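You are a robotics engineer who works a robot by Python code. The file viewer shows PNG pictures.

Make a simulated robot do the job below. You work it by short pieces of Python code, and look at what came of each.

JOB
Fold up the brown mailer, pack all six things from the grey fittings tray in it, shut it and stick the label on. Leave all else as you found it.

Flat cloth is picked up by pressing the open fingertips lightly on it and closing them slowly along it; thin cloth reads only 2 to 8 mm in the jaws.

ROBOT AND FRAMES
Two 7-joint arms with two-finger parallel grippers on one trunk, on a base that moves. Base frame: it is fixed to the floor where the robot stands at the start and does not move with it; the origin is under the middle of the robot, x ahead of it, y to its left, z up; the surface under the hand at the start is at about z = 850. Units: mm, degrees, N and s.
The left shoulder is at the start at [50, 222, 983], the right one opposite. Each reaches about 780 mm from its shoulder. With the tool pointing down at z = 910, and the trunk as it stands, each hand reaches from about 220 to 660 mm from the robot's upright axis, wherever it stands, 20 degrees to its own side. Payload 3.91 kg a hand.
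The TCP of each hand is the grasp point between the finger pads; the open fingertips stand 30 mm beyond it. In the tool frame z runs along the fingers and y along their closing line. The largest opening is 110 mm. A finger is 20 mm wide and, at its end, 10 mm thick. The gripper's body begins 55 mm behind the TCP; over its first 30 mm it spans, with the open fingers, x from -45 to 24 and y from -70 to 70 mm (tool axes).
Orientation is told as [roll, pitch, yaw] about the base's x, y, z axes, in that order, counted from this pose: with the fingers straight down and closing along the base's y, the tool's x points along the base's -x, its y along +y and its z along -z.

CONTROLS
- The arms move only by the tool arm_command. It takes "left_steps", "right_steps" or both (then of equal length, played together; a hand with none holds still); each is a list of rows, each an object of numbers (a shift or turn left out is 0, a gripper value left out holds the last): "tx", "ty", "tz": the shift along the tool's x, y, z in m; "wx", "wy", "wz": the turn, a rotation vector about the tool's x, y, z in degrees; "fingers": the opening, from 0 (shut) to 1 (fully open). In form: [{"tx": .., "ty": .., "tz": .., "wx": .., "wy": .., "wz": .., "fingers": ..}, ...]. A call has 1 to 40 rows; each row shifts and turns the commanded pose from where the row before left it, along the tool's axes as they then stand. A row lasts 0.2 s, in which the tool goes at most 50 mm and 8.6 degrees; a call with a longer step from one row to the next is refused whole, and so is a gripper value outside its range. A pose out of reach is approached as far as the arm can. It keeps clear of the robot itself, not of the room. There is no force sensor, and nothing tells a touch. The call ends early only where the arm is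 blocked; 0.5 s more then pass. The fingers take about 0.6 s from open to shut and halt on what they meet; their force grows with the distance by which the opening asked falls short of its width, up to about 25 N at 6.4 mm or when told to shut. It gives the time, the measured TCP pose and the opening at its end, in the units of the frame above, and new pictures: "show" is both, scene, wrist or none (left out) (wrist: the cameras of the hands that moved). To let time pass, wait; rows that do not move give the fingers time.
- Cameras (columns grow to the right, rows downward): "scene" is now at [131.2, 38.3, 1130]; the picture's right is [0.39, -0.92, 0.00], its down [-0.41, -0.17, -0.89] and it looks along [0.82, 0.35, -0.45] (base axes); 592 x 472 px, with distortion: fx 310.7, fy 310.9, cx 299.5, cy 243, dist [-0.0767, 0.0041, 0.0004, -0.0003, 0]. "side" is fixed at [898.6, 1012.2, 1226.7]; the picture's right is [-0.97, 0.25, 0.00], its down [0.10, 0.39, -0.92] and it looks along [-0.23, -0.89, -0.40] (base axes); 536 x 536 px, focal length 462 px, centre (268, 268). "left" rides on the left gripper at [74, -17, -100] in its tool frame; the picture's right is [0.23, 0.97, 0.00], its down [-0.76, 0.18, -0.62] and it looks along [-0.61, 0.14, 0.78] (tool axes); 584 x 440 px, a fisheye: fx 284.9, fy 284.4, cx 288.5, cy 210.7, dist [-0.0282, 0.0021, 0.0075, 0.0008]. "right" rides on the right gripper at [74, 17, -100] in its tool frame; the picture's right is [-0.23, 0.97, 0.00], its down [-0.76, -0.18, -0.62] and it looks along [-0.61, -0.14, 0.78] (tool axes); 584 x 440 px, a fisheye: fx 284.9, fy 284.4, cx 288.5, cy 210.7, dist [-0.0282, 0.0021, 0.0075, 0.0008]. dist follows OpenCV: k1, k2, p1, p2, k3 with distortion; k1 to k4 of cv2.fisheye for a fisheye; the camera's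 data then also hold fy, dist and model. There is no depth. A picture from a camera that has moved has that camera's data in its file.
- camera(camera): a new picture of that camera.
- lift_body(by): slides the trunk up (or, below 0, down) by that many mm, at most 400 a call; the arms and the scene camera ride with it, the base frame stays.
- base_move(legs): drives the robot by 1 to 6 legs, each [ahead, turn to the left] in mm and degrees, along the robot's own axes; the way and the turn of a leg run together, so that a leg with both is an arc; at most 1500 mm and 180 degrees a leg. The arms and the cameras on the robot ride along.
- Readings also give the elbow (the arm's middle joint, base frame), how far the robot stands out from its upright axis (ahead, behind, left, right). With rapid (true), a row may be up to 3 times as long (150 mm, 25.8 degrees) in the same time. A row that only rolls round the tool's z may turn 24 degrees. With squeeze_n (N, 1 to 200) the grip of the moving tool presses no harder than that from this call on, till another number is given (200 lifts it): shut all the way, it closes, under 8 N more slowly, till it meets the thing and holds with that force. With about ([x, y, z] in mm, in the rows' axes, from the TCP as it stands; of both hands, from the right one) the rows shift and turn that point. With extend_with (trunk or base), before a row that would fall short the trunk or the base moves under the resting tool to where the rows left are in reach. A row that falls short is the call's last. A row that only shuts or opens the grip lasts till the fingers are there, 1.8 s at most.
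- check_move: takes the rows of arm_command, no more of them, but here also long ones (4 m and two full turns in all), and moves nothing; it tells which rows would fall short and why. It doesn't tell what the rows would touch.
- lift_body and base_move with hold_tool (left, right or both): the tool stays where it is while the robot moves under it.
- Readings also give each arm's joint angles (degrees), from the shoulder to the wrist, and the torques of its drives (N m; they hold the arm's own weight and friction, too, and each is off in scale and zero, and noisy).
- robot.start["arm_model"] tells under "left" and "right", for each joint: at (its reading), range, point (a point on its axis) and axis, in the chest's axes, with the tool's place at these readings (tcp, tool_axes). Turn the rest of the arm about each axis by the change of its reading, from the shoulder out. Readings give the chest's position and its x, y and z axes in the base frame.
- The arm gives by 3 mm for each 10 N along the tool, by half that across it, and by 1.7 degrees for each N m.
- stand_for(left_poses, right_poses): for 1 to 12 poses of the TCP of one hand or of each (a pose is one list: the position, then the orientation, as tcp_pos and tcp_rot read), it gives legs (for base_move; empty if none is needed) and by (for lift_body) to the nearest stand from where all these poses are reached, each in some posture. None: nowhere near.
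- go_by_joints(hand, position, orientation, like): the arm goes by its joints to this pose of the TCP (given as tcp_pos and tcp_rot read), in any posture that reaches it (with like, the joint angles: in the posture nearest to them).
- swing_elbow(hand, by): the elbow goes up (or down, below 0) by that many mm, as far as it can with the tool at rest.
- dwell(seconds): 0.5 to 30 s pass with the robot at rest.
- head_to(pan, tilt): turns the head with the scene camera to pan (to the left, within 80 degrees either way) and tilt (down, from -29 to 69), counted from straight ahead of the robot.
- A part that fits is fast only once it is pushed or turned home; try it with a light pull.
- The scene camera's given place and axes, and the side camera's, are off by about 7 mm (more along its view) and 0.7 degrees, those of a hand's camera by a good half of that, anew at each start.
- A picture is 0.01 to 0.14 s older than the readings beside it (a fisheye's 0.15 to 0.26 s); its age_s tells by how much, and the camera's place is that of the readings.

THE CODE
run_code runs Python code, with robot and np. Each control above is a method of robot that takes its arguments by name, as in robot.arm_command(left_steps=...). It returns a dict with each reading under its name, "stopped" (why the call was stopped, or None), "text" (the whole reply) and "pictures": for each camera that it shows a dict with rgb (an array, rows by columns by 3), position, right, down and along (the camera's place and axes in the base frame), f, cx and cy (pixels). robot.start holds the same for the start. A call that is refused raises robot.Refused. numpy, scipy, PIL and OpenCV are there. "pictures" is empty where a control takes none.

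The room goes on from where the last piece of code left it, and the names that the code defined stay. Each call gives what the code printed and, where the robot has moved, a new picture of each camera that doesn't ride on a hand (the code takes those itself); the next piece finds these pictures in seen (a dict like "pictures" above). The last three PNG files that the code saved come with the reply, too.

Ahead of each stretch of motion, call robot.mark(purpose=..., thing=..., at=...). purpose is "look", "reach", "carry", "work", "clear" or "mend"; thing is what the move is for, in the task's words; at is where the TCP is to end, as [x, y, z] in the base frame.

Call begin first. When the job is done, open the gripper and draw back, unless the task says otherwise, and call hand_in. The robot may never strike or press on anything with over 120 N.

Request:
begin()

```text
The code runs in /workdir/runs/start0.
clock: 0.0
left_tcp_pos: [291.5, 277.7, 1031.2]
left_tcp_rot: [-0.2, 0.0, 0.0]
left_grip_width: 109.9
left_joint angles: [-3.3, 124.7, 37.7, 116.0, -44.0, 99.3, -137.1]
left_joint torques: [5.17, 8.88, 3.91, -2.8, 0.03, 0.0, -0.01]
left_elbow: [74.7, 458.4, 1160.6]
right_tcp_pos: [403.4, 17.0, 1025.5]
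right_tcp_rot: [0.0, 0.0, 0.0]
right_grip_width: 110.0
right_joint angles: [109.5, 5.4, -69.9, 76.1, -74.8, 115.1, -102.4]
right_joint torques: [12.86, 1.9, 5.37, -0.96, 0.07, -0.14, 0.1]
right_elbow: [328.3, -233.1, 1089.2]
trunk travel left (down, up): [-225.0, 257.0]
robot x, y, heading: [3.9, -2.3, -0.2]
stands out: [448.0, 293.0, 534.0, 299.0]
chest position: [-0.2, -0.8, 983.7]
chest axes: [[1.0, 0.0, 0.0], [0.0, 1.0, 0.0], [0.0, 0.0, 1.0]]
head pan, tilt: [22.8, 26.6]
at 0 s; pictures: scene, side
```

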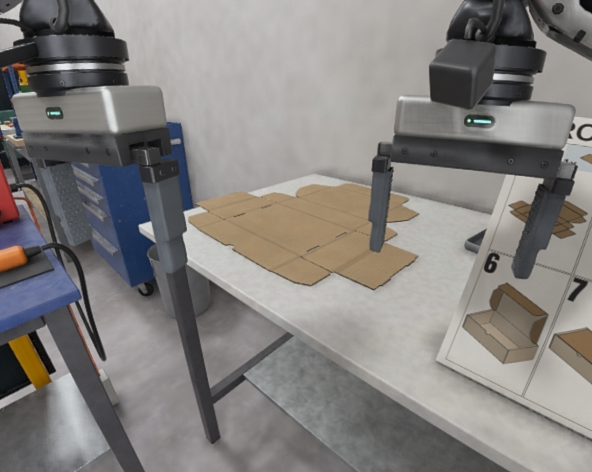

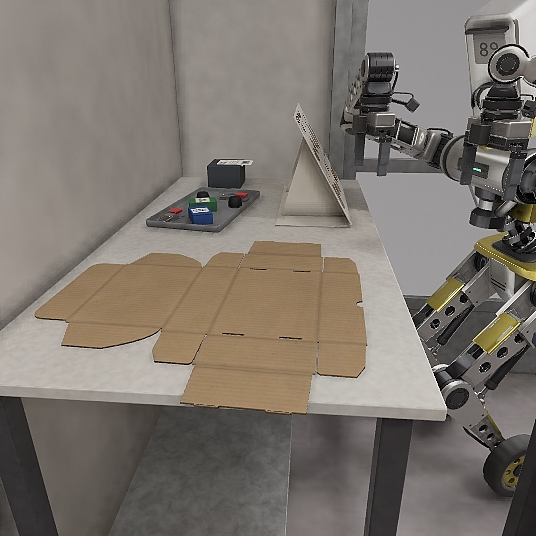

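```python
import numpy as np, cv2, json
from PIL import Image
print(robot.start.keys())
print(robot.start['arm_model'])
for k,v in robot.start['pictures'].items():
    print(k,{a:b for a,b in v.items() if a!='rgb'})
def save(p,name,scale=2,crop=None):
    im=p['rgb'] if isinstance(p,dict) else p
    if crop: im=im[crop[1]:crop[3],crop[0]:crop[2]]
    im=cv2.resize(im,None,fx=scale,fy=scale,interpolation=cv2.INTER_CUBIC)
    Image.fromarray(im).save(name)
save(robot.start['pictures']['side'],'side.png',2.5)
l=robot.camera(camera='left'); r=robot.camera(camera='right')
save(l['pictures']['left'],'l.png');save(r['pictures']['right'],'r.png')
print({a:b for a,b in l['pictures']['left'].items() if a!='rgb'})
print(l['text'])
```

```text
dict_keys(['stopped', 'text', 'clock', 'left_tcp_pos', 'left_tcp_rot', 'left_grip_width', 'left_joint angles', 'left_joint torques', 'left_elbow', 'right_tcp_pos', 'right_tcp_rot', 'right_grip_width', 'right_joint angles', 'right_joint torques', 'right_elbow', 'trunk travel left (down, up)', 'robot x, y, heading', 'stands out', 'chest position', 'chest axes', 'head pan, tilt', 'pictures', 'arm_model'])
{'left': {'at': [-3.33, 124.66, 37.66, 115.96, -43.99, 99.26, -137.08], 'range': [[-66.0, 170.0], [-23.0, 147.0], [-147.0, 147.0], [2.0, 144.0], [-164.0, 164.0], [-115.0, 115.0], [-172.0, 172.0]], 'point': [[50.0, 157.8, 0.0], [50.0, 222.2, 0.0], [52.9, 295.7, 50.7], [76.2, 460.1, 178.1], [150.6, 409.9, 207.1], [292.0, 278.2, 238.7], [292.0, 278.1, 183.7]], 'axis': [[0.0, -1.0, 0.0], [0.9983, 0.0, -0.058], [-0.033, -0.8225, -0.5678], [0.5721, 0.4502, -0.6855], [-0.7224, 0.6724, -0.1612], [0.6814, 0.7319, -0.0002], [-0.0001, 0.0003, 1.0]], 'slides': [False, False, False, False, False, False, False], 'tcp': [292.0, 278.1, 48.7], 'tool_axes': [[-1.0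, 0.0006, -0.0001], [0.0006, 1.0, -0.0003], [0.0001, -0.0003, -1.0]]}, 'right': {'at': [109.49, 5.37, -69.88, 76.11, -74.79, 115.1, -102.38], 'range': [[-66.0, 170.0], [-23.0, 147.0], [-147.0, 147.0], [2.0, 144.0], [-164.0, 164.0], [-115.0, 115.0], [-172.0, 172.0]], 'point': [[50.0, -157.8, 0.0], [50.0, -222.2, 0.0], [133.8, -230.6, 29.7], [328.7, -231.4, 105.9], [365.0, -156.2, 149.7], [403.0, 17.2, 232.6], [403.0, 17.1, 177.6]], 'axis': [[0.0, -1.0, 0.0], [0.3337, 0.0, -0.9427], [0.9385, -0.0936, 0.3322], [-0.3437, -0.3426, 0.8744], [0.1944, 0.885, 0.4231], [-0.9767, 0.2145, 0.0001], [-0.0003, -0.0012, -1.0]], 'slides': [False, False, False, False, False, False, False], 'tcp': [403.0, 16.9, 42.6], 'tool_axes': [[-1.0, 0.0001, 0.0003], [0.0001, 1.0, -0.0012], [-0.0003, -0.0012, -1.0]]}}
scene {'position': array([ 131.2,   38.3, 1130. ]), 'right': array([ 0.3875, -0.9219,  0.    ]), 'down': array([-0.4124, -0.1733, -0.8944]), 'along': array([ 0.8245,  0.3466, -0.4473]), 'f': 310.7, 'cx': 299.5, 'cy': 243.0, 'fy': 310.9, 'dist': array([-0.0767,  0.0041,  0.0004, -0.0003,  0.    ]), 'model': 'radial', 'age_s': 0.039}
right {'position': array([ 328.8,   34.5, 1126.3]), 'right': array([ 0.2286,  0.9735, -0.0016]), 'down': array([ 0.762 , -0.1779,  0.6228]), 'along': array([ 0.6059, -0.1436, -0.7824]), 'f': 284.9, 'cx': 288.5, 'cy': 210.7, 'fy': 284.4, 'dist': array([-0.0282,  0.0021,  0.0075,  0.0008]), 'model': 'fisheye', 'age_s': 0.202}
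left {'position': array([ 218. ,  261.3, 1131.7]), 'right': array([-0.2257,  0.9742, -0.0011]), 'down': array([0.7624, 0.1773, 0.6223]), 'along': array([ 0.6065,  0.1397, -0.7828]), 'f': 284.9, 'cx': 288.5, 'cy': 210.7, 'fy': 284.4, 'dist': array([-0.0282,  0.0021,  0.0075,  0.0008]), 'model': 'fisheye', 'age_s': 0.195}
side {'position': array([ 898.6, 1012.2, 1226.7]), 'right': array([-0.969 ,  0.2469,  0.    ]), 'down': array([ 0.0986,  0.387 , -0.9168]), 'along': array([-0.2264, -0.8884, -0.3994]), 'f': 461.8, 'cx': 268.0, 'cy': 268.0, 'age_s': 0.068}
{'position': array([ 218. ,  261.3, 1131.7]), 'right': array([-0.2257,  0.9742, -0.0011]), 'down': array([0.7624, 0.1773, 0.6223]), 'along': array([ 0.6065,  0.1397, -0.7828]), 'f': 284.9, 'cx': 288.5, 'cy': 210.7, 'fy': 284.4, 'dist': array([-0.0282,  0.0021,  0.0075,  0.0008]), 'model': 'fisheye', 'age_s': 0.195}
taken
at 0 s; pictures: side.png, l.png, r.png
```

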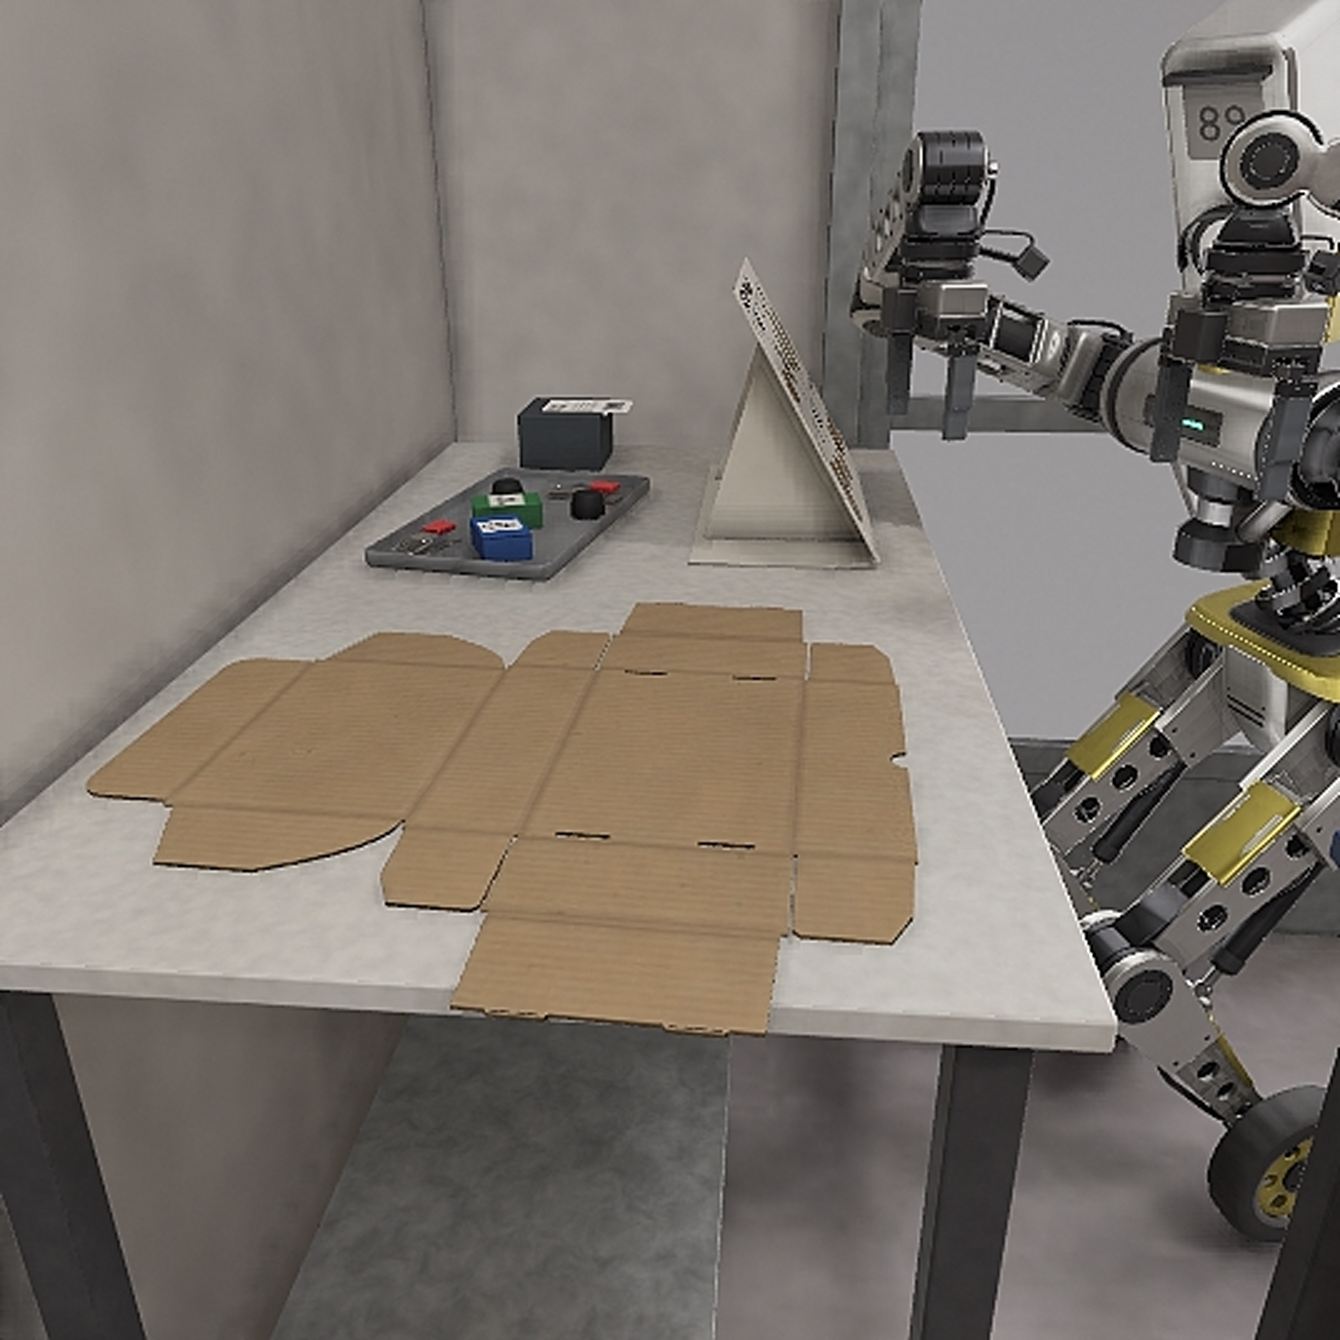

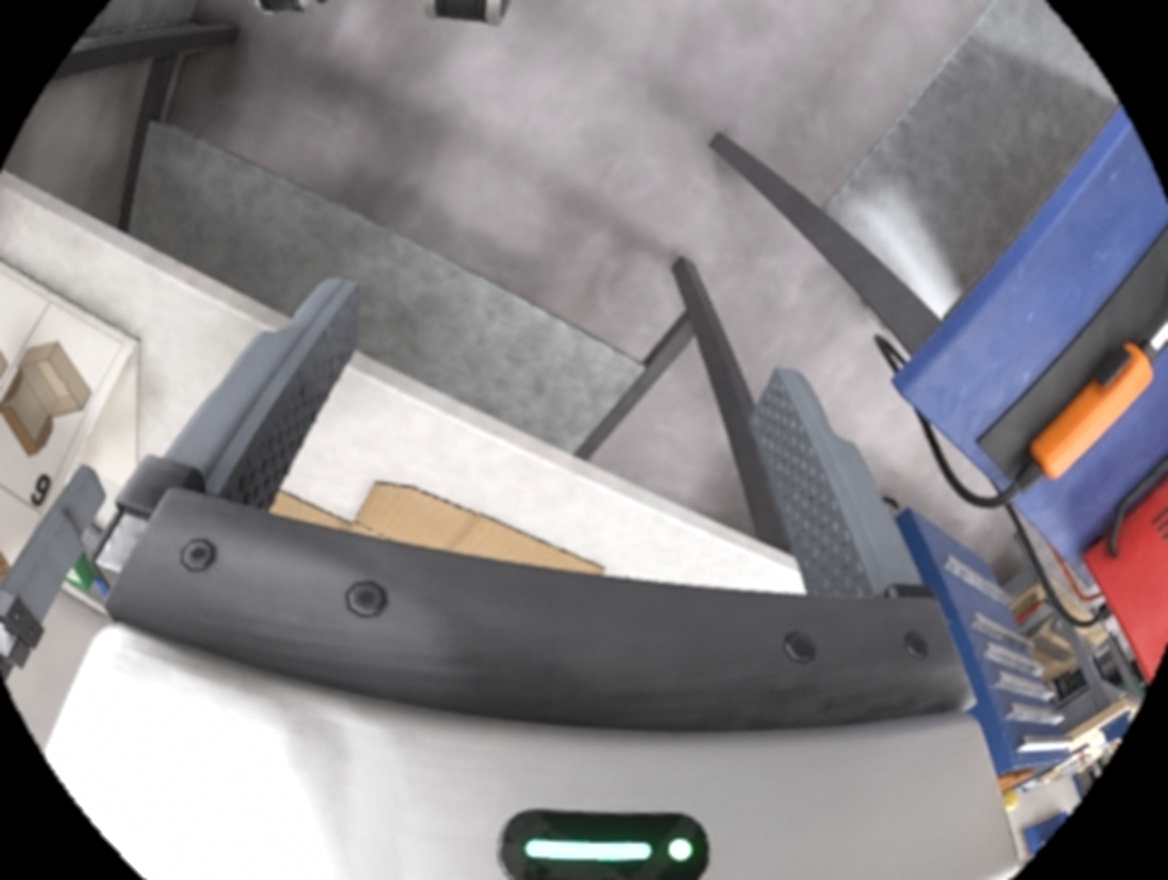

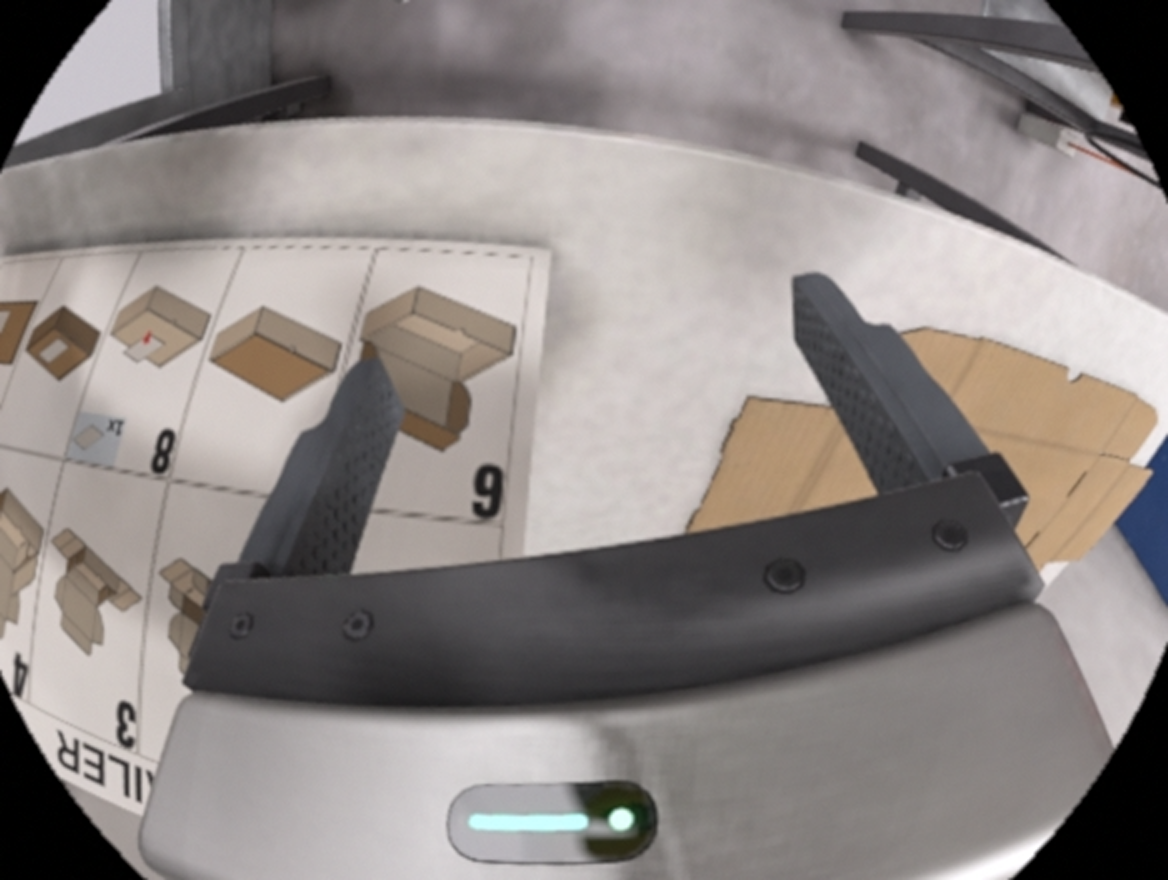

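```python
from scipy.spatial.transform import Rotation as Rot
def ray(p,uv):
    uv=np.atleast_2d(np.array(uv,float))
    K=np.array([[p['f'],0,p['cx']],[0,p.get('fy',p['f']),p['cy']],[0,0,1.]])
    if p.get('model')=='fisheye':
        x=(uv[:,0]-K[0,2])/K[0,0]; y=(uv[:,1]-K[1,2])/K[1,1]
        td=np.hypot(x,y); th=td.copy(); k=p['dist']
        for i in range(20):
            f=th*(1+k[0]*th**2+k[1]*th**4+k[2]*th**6+k[3]*th**8)-td
            df=1+3*k[0]*th**2+5*k[1]*th**4+7*k[2]*th**6+9*k[3]*th**8
            th-=f/df
        s=np.sin(th)/np.maximum(td,1e-9)
        c=np.c_[x*s,y*s,np.cos(th)]
    else:
        d=np.array(p.get('dist',np.zeros(5)),float)
        n=cv2.undistortPointsIter(uv.reshape(-1,1,2),K,d,None,None,(3,50,1e-9)).reshape(-1,2)
        c=np.c_[n,np.ones(len(n))]
    w=c@np.array([p['right'],p['down'],p['along']])
    return w/np.linalg.norm(w,axis=1)[:,None]
def onz(p,uv,z=850):
    r=ray(p,uv); o=np.array(p['position'])
    return o+r*((z-o[2])/r[:,2])[:,None]
def proj(p,X):
    X=np.atleast_2d(np.array(X,float))
    c=(X-p['position'])@np.array([p['right'],p['down'],p['along']]).T
    fy=p.get('fy',p['f'])
    if p.get('model')=='fisheye':
        r=np.hypot(c[:,0],c[:,1]); th=np.arctan2(r,c[:,2]); k=p['dist']
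        td=th*(1+k[0]*th**2+k[1]*th**4+k[2]*th**6+k[3]*th**8)
        s=td/np.maximum(r,1e-9); x=c[:,0]*s;y=c[:,1]*s
    else:
        x=c[:,0]/c[:,2];y=c[:,1]/c[:,2]
        if 'dist' in p:
            k=p['dist']; r2=x*x+y*y; g=1+k[0]*r2+k[1]*r2**2+k[4]*r2**3
            x,y=x*g+2*k[2]*x*y+k[3]*(r2+2*x*x), y*g+k[2]*(r2+2*y*y)+2*k[3]*x*y
    return np.c_[p['f']*x+p['cx'],fy*y+p['cy']]
def tri(obs):
    A=np.zeros((3,3));b=np.zeros(3)
    for p,uv in obs:
        d=ray(p,uv)[0];M=np.eye(3)-np.outer(d,d);A+=M;b+=M@p['position']
    X=np.linalg.solve(A,b)
    return X,[np.round(proj(p,X)[0]-uv,1) for p,uv in obs]
def ortho(p,x0,x1,y0,y1,z=850,s=1.5):
    # picture up = +x, picture left = +y
    xs=np.arange(x1,x0,-1/s); ys=np.arange(y1,y0,-1/s)
    X,Y=np.meshgrid(xs,ys,indexing='ij')
    P=np.c_[X.ravel(),Y.ravel(),np.full(X.size,z)]
    uv=proj(p,P).astype(np.float32)
    bad=((P-p['position'])@p['along'])<=0
    uv[bad]=-10
    return cv2.remap(p['rgb'],uv[:,0].reshape(X.shape),uv[:,1].reshape(X.shape),cv2.INTER_CUBIC)
S0=robot.start['pictures']
np.set_printoptions(precision=1,suppress=True,linewidth=150)
sd=S0['side']
print(onz(sd,np.array([[1114,1020],[0,963],[893,450],[455,442]])/2.5))
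robot.mark(purpose='look',thing='instruction card',at=[403,17,1025])
h=robot.head_to(pan=-20,tilt=22)
save(h['pictures']['scene'],'sc.png',2.5)
S1=h['pictures']['scene']
Image.fromarray(ortho(sd,200,1100,-700,700,850,1)).save('o.png')
```

```text
[[ 582.1  636.2  850. ]
 [1113.7  455.9  850. ]
 [ 173.8 -520.9  850. ]
 [ 785.7 -731.7  850. ]]
at 2 s; pictures: scene, side, sc.png, o.png
```

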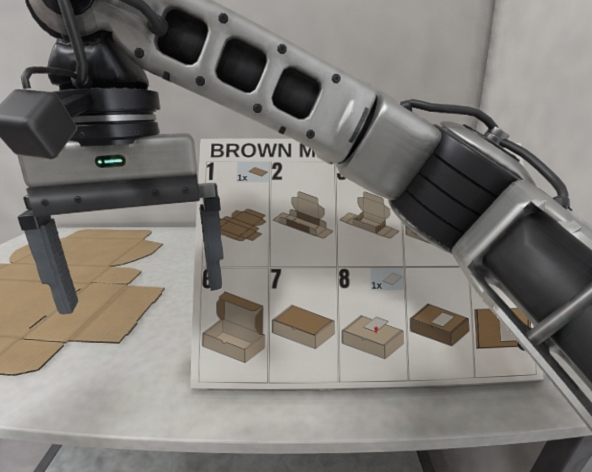

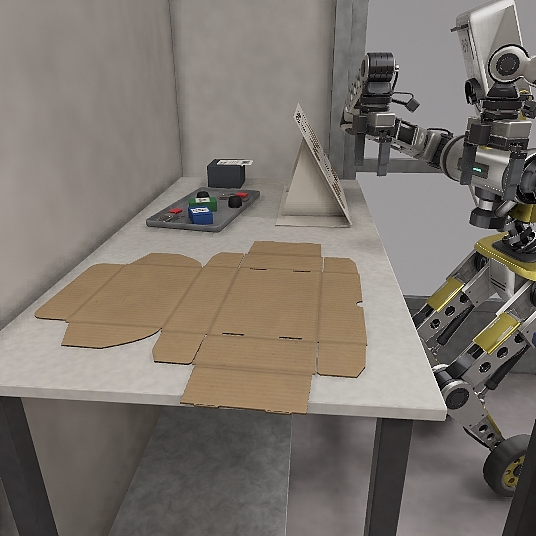

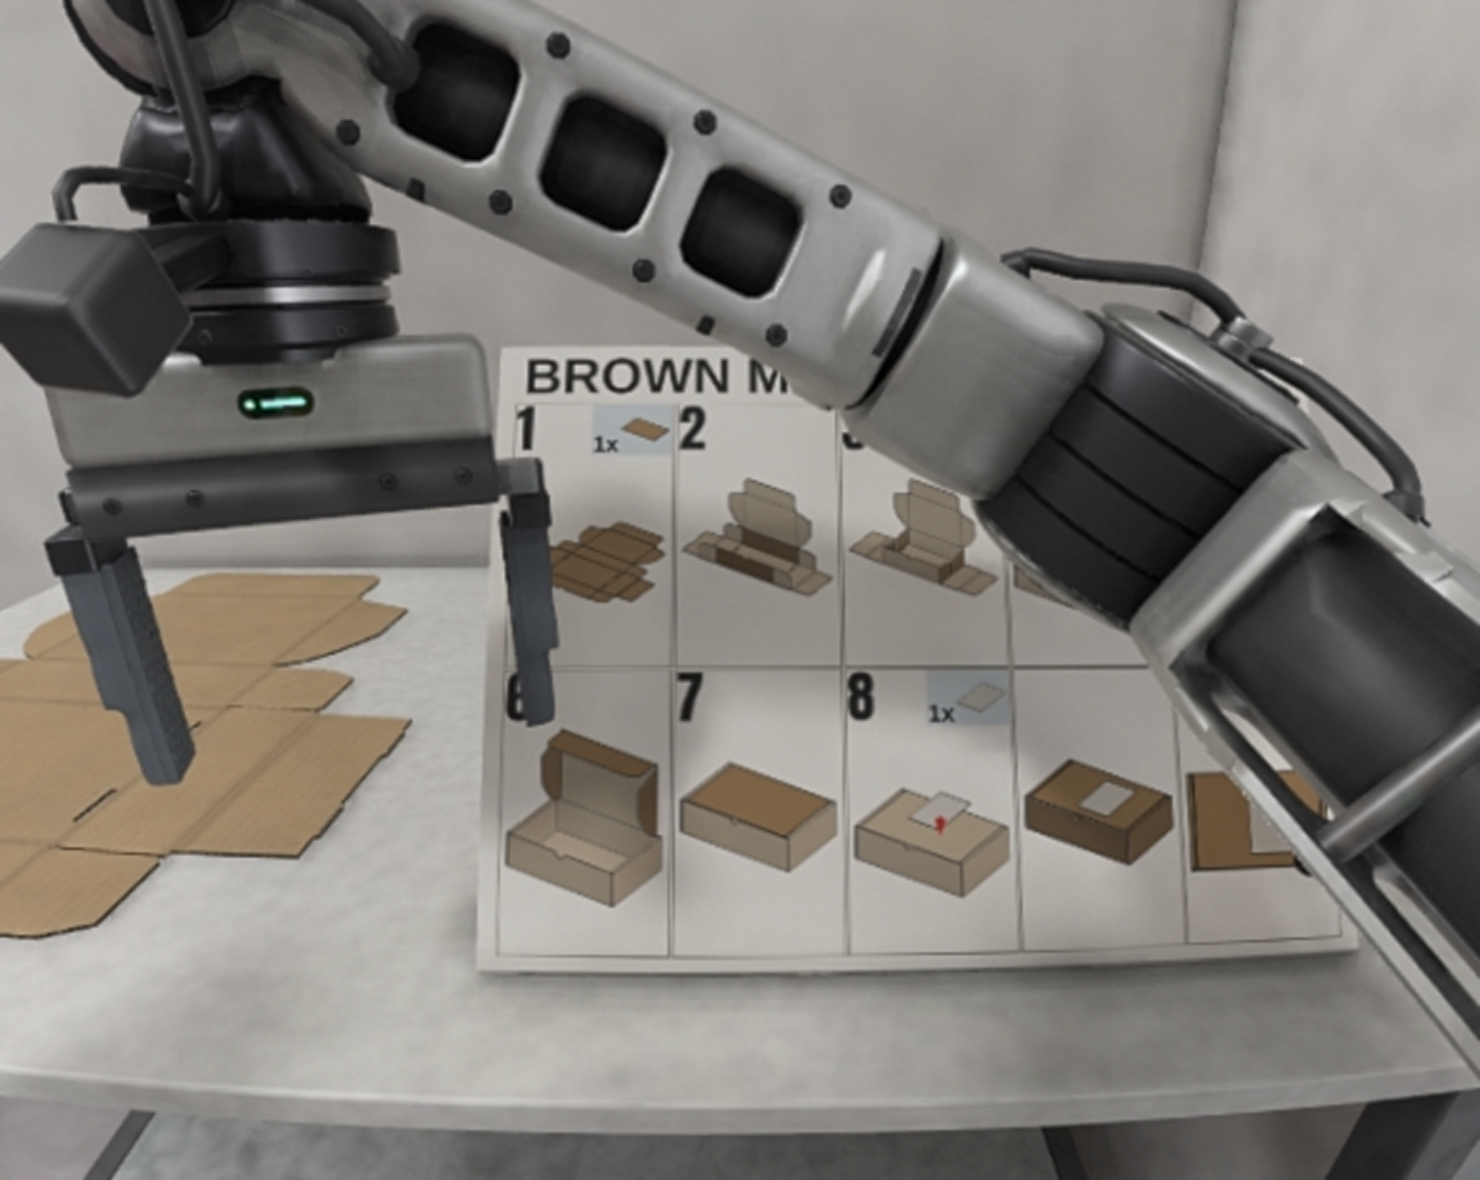

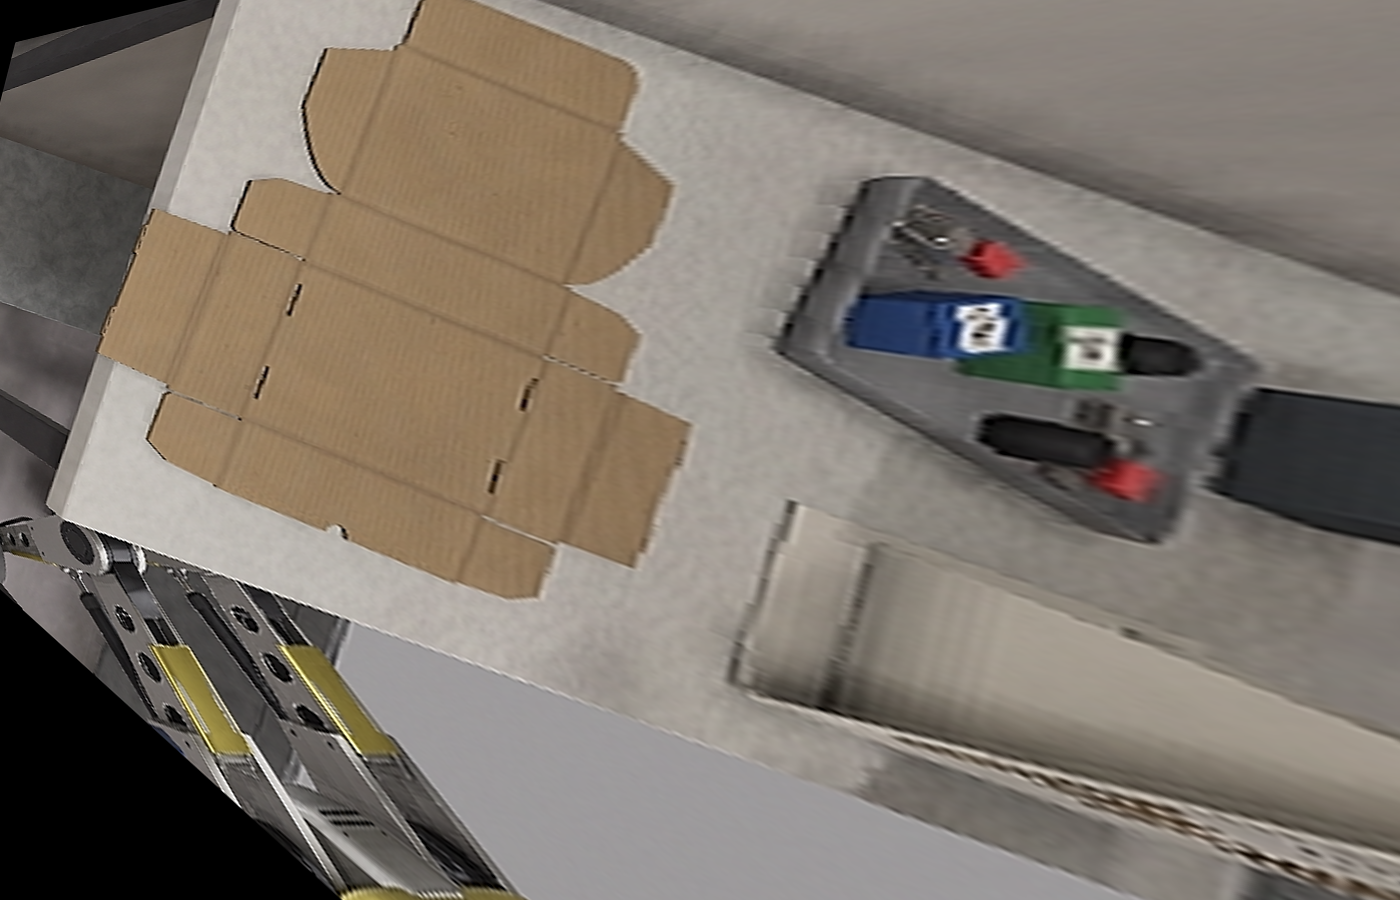

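```python
robot.mark(purpose='look',thing='floor space in front of the mailer',at=[291,278,1031])
h=robot.head_to(pan=65,tilt=42)
S2=h['pictures']['scene']
save(S2,'sc.png',2)
save(S1,'card.png',5,crop=(185,130,545,395))
Lw=l['pictures']['left'];Rw=r['pictures']['right']
print(tri([(S0['scene'],(78,290)),(Lw,(447,190))]))
```

```text
(array([349.6, 504. , 857.5]), [array([ 0.1, -0.1]), array([ 0.1, -0.1])])
at 3 s; pictures: scene, side, sc.png, card.png
```

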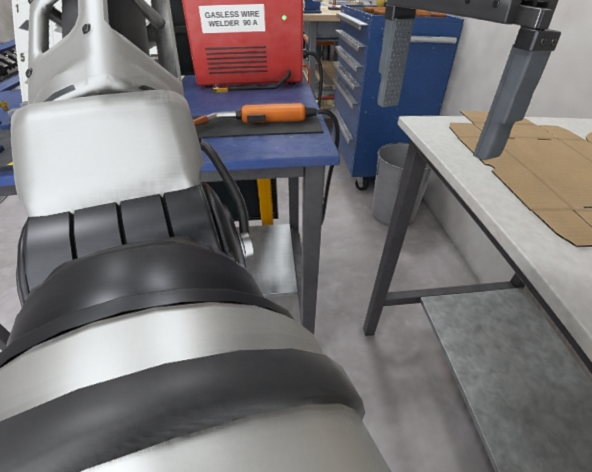

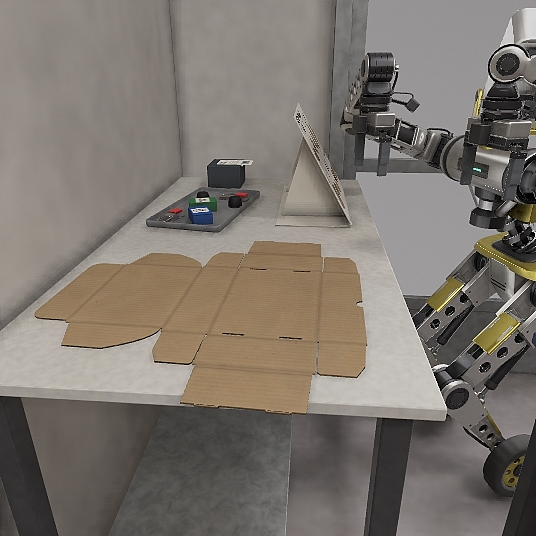

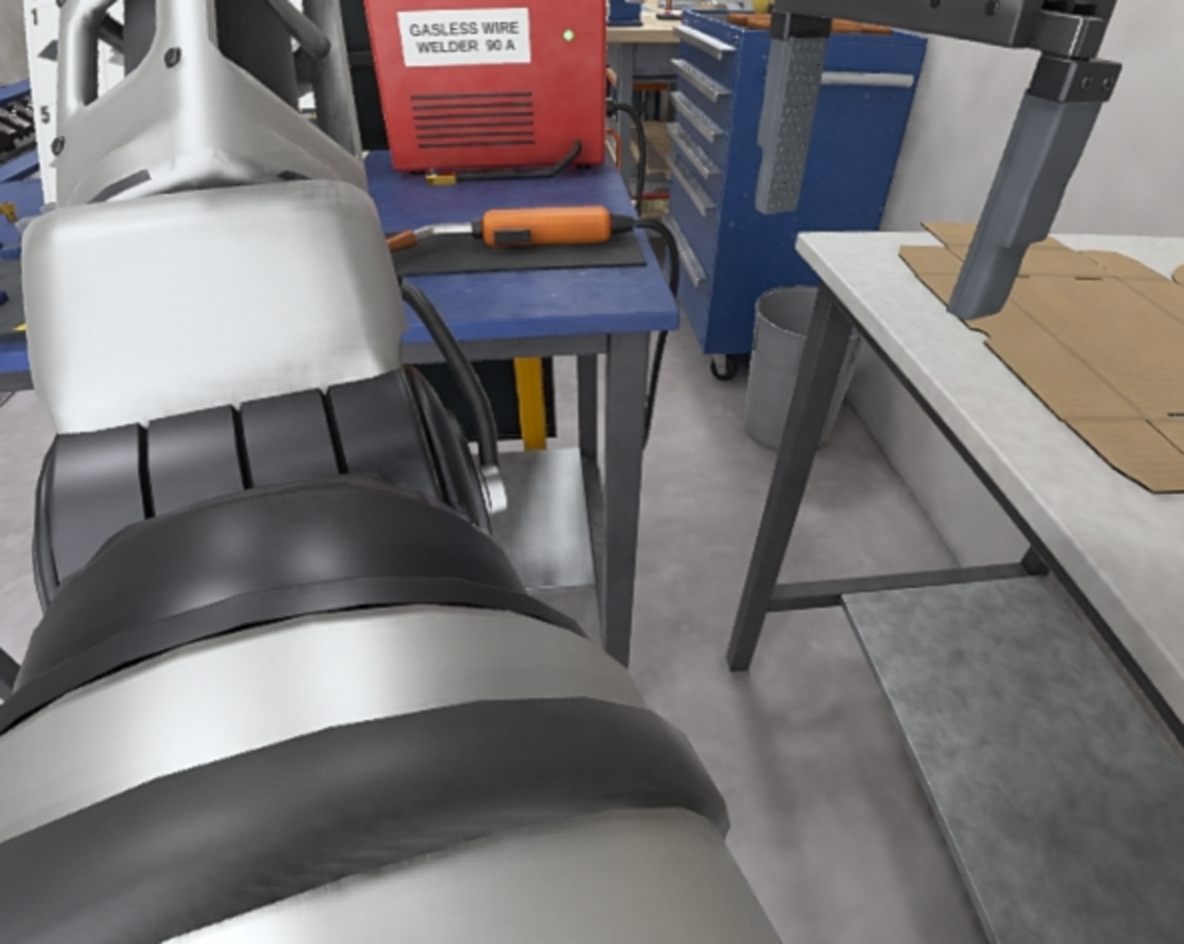

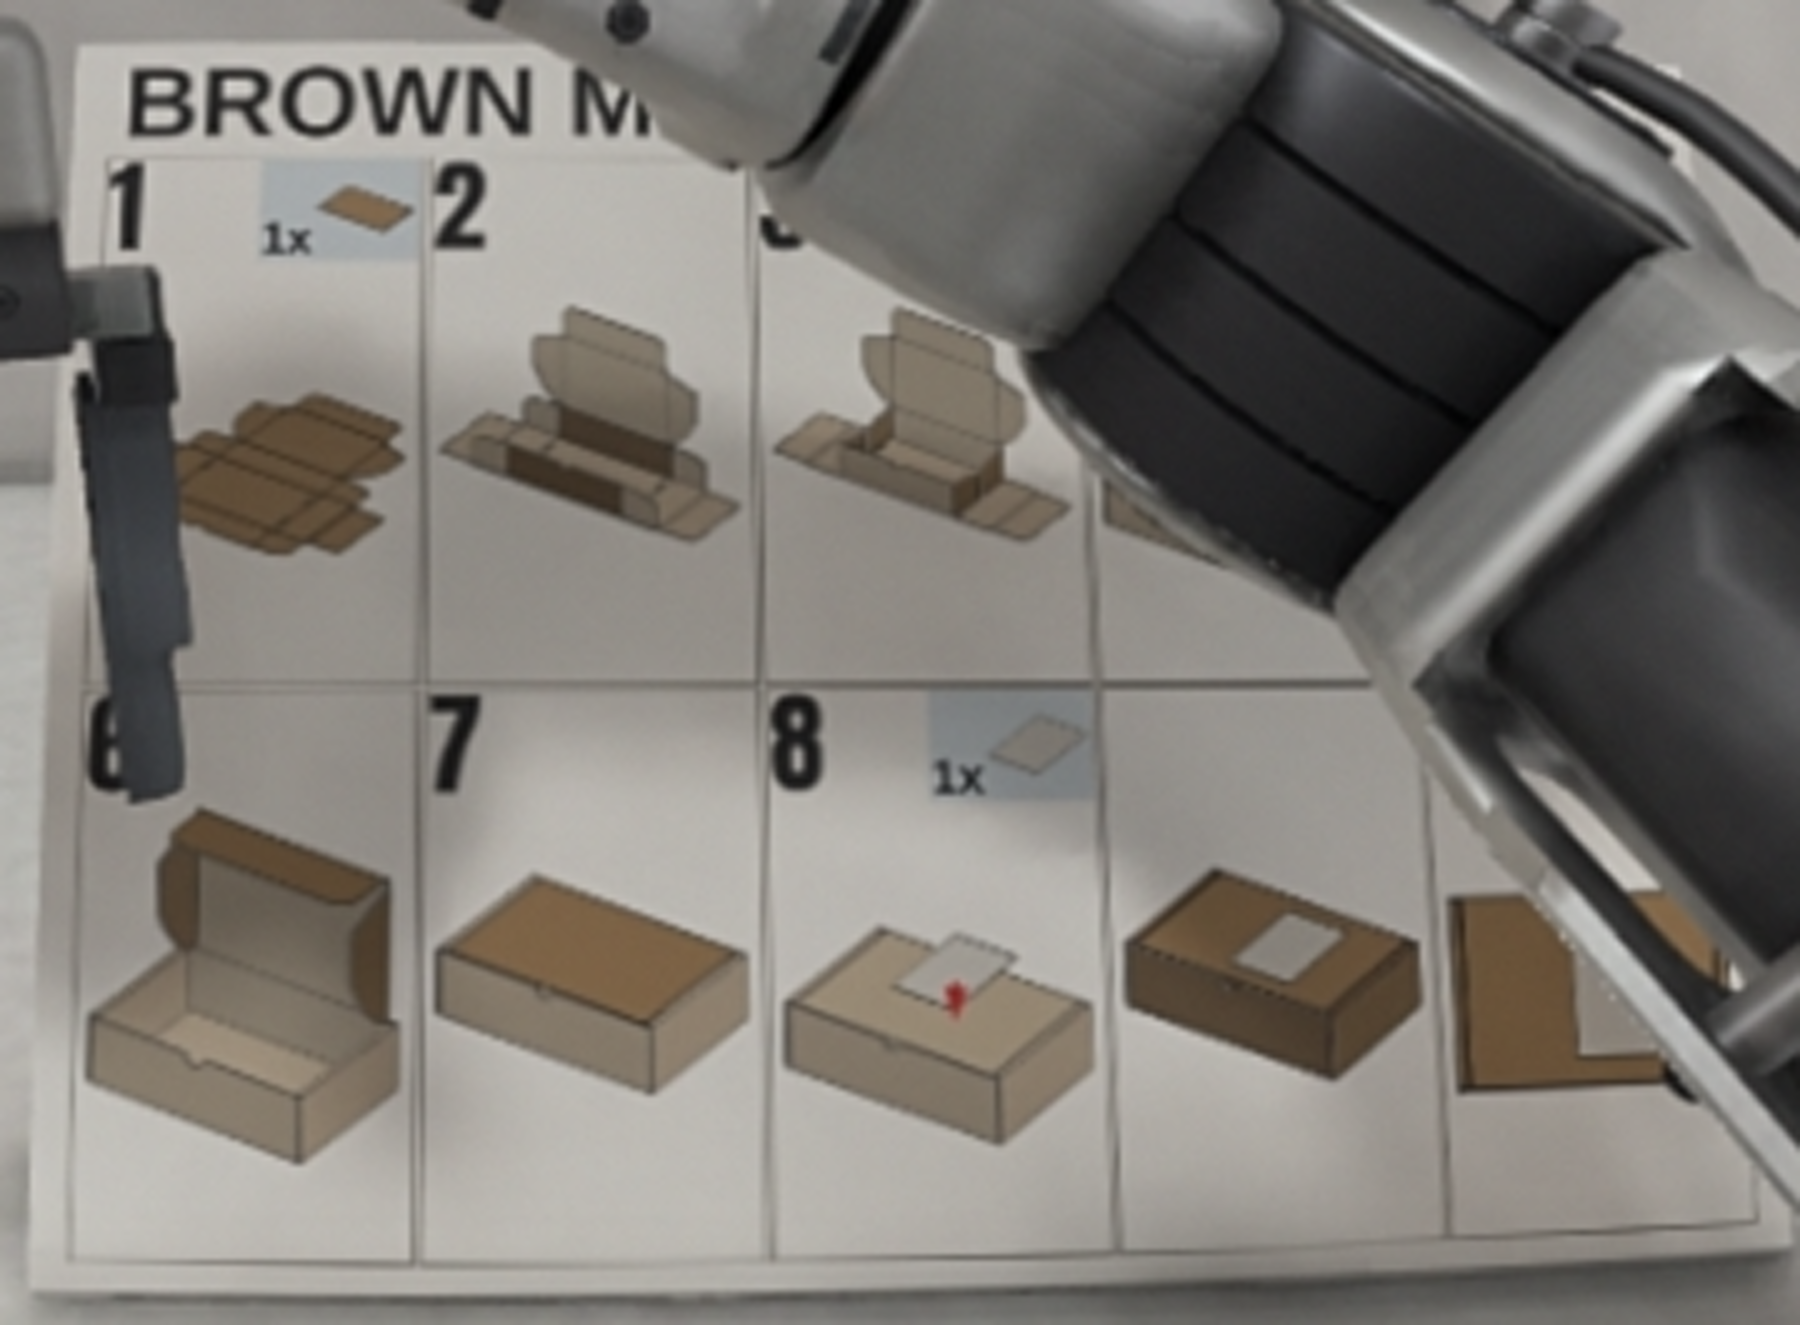

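```python
print(onz(S2,np.array([[676,312],[450,322],[0,352],[617,165]])/2,857))
print('floor leg',onz(S2,np.array([[738,668]])/2,0))
# table corners & blank features by triangulation
sc=S0['scene']
pts={'tablecorner':[(sd,(1114/2.5,1020/2.5)),(S2,(799/2,235/2))],
}
for k,o in pts.items(): print(k,tri(o))
save(sc,'a.png',5,crop=(130,160,450,310))
save(sd,'b.png',4,crop=(20,230,400,430))
```

```text
[[ 349.9  505.4  857. ]
 [ 166.9  571.4  857. ]
 [-207.2  710.   857. ]
 [ 513.2  951.2  857. ]]
floor leg [[617.8 574.1   0. ]]
tablecorner (array([584.7, 632.5, 849.4]), [array([-3.8, -1.3]), array([-1.9, -0.1])])
at 3 s; pictures: a.png, b.png
```

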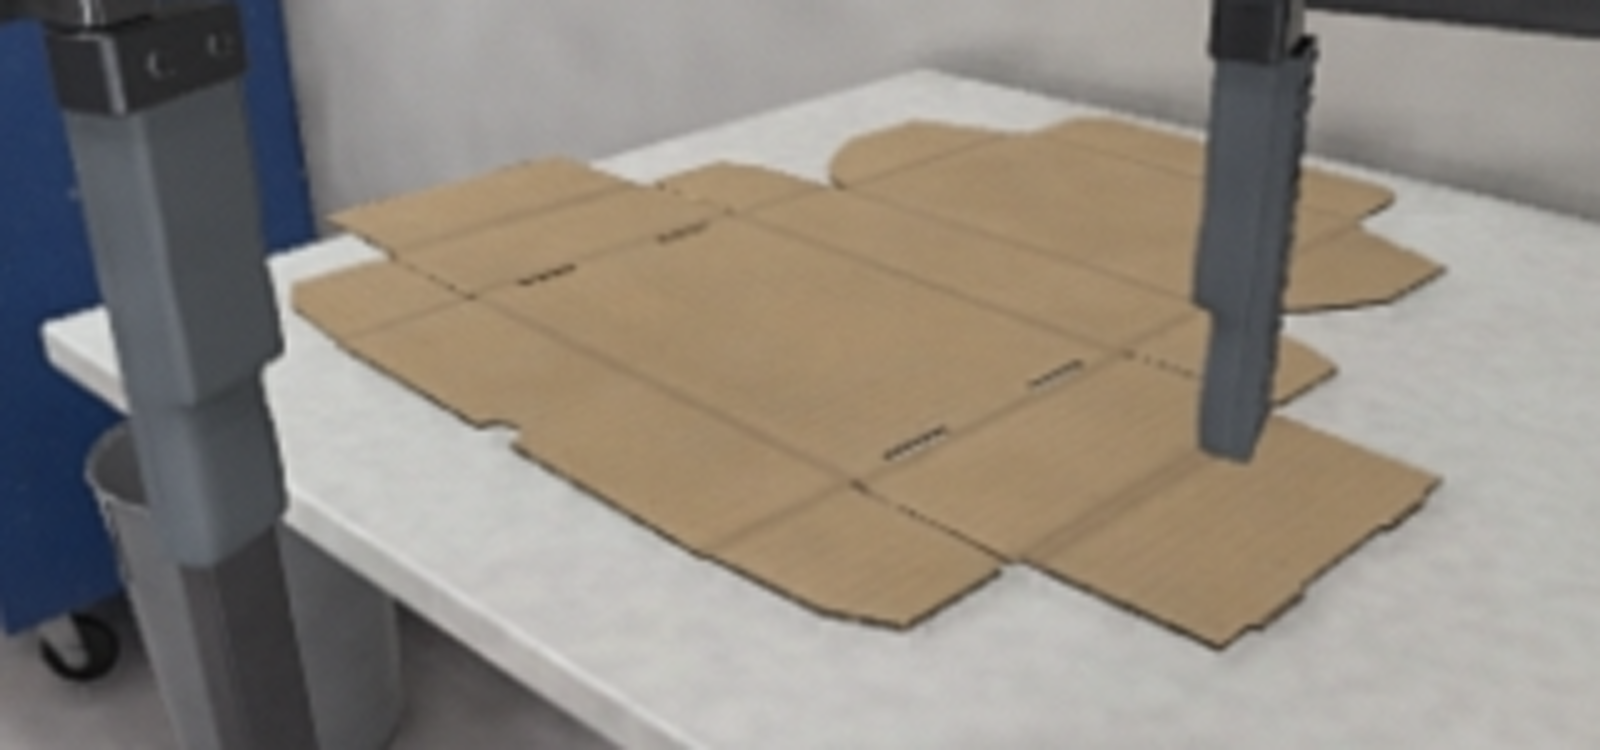

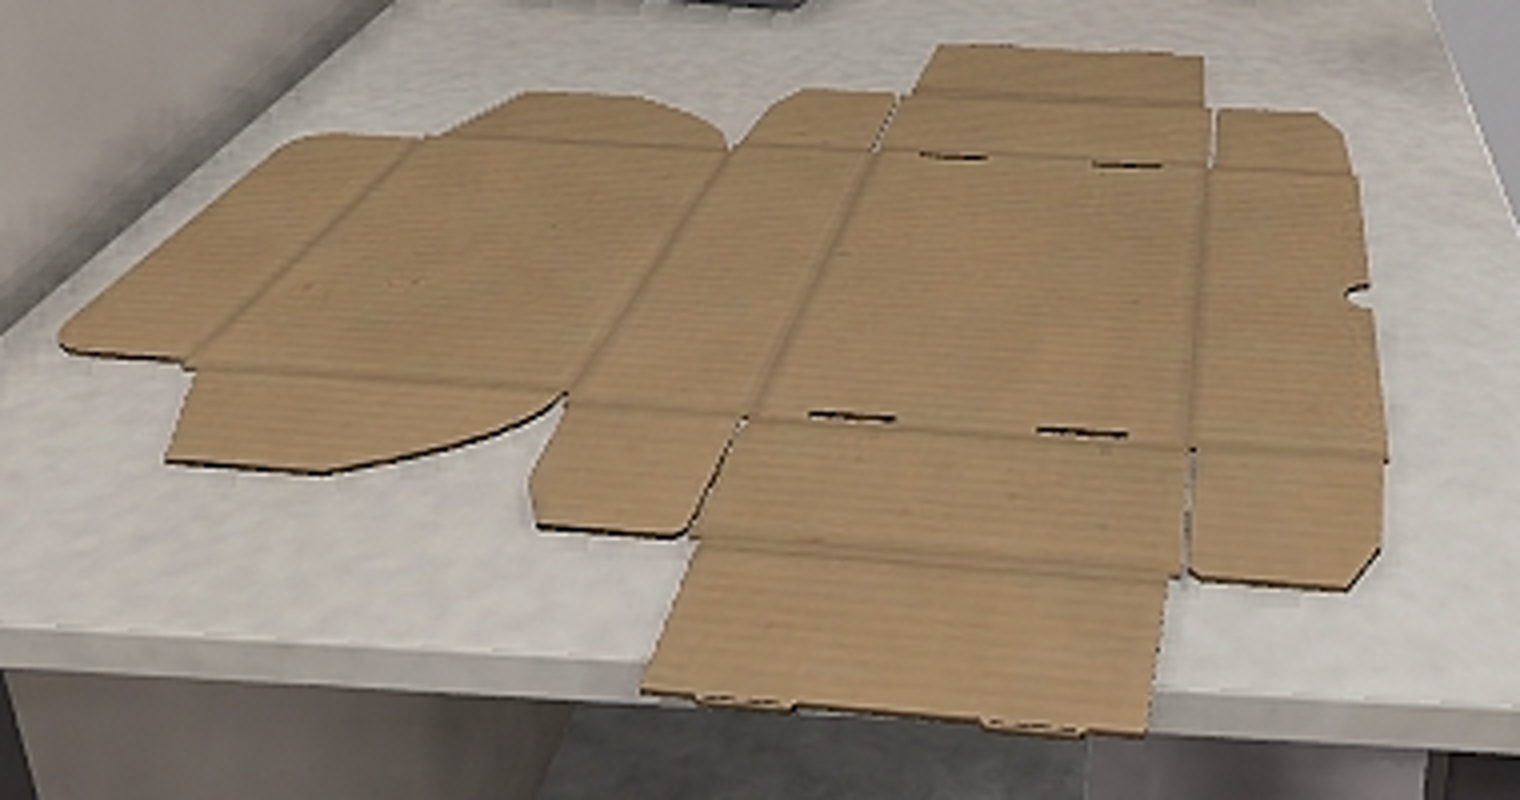

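```python
TH=np.radians(-19.5); O=np.array([583,634,0.])
RT=np.array([[np.cos(TH),-np.sin(TH),0],[np.sin(TH),np.cos(TH),0],[0,0,1]])
def toT(X): return (np.array(X,float)-O)@RT
def frT(X): return np.array(X,float)@RT.T+O
def orthoT(p,u0,u1,v0,v1,z=850,s=2,grid=50):
    us=np.arange(u1,u0,-1/s); vs=np.arange(v1,v0,-1/s)
    U,V=np.meshgrid(us,vs,indexing='ij')
    P=frT(np.c_[U.ravel(),V.ravel(),np.full(U.size,z)])
    uv=proj(p,P).astype(np.float32)
    uv[((P-p['position'])@p['along'])<=0]=-10
    im=cv2.remap(p['rgb'],uv[:,0].reshape(U.shape),uv[:,1].reshape(U.shape),cv2.INTER_CUBIC)
    if grid:
        for u in range(int(np.ceil(u0/grid))*grid,int(u1),grid):
            y=int((u1-u)*s); cv2.line(im,(0,y),(12,y),(255,0,0),1); cv2.putText(im,str(u),(14,y+4),0,0.45,(255,0,0),1)
            for v in range(int(np.ceil(v0/grid))*grid,int(v1),grid):
                cv2.circle(im,(int((v1-v)*s),y),1,(255,0,0),-1)
        for v in range(int(np.ceil(v0/grid))*grid,int(v1),grid):
            x=int((v1-v)*s); cv2.line(im,(x,0),(x,12),(255,0,0),1); cv2.putText(im,str(v),(x-15,26),0,0.45,(255,0,0),1)
    return im
Image.fromarray(orthoT(sd,-20,640,-720,50,852,2)).save('o.png')
Image.fromarray(orthoT(sc,-20,640,-720,50,852,2)).save('o2.png')
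print('knee',tri([(sd,(1143/2.5,985/2.5)),(Lw,(490/2,5/2))]))
print('wheel',onz(sd,[(1285/2.5,1165/2.5)],100),onz(sd,[(1285/2.5,1240/2.5)],0))
X,e=tri([(S2,(843/2,597/2)),(Lw,(645/2,367/2))]);print('shelf',toT(X),e)
print('welder',toT(onz(S2,np.array([[392,170],[605,165]])/2,860)))
print('bench',toT(onz(S2,np.array([[676,312],[450,322],[0,352]])/2,857)))
print('robot',toT([3.9,-2.3,0]))
save(sd,'b.png',4,crop=(340,150,536,536))
```

```text
knee (array([177. , 162.8, 429.5]), [array([-6.3, -2.4]), array([ 6. , -3.7])])
wheel [[-97.1 172.  100. ]] [[-100.4  197.6    0. ]]
shelf [222.8 -34.5 194.8] [array([-0.4, -0. ]), array([-0.3,  0.2])]
welder [[-496.6  283.3  860. ]
 [-190.3  265.5  860. ]]
bench [[-176.8 -199.   857. ]
 [-371.3 -197.9  857. ]
 [-770.3 -192.1  857. ]]
robot [-333.5 -793.1    0. ]
at 3 s; pictures: o.png, o2.png, b.png
```

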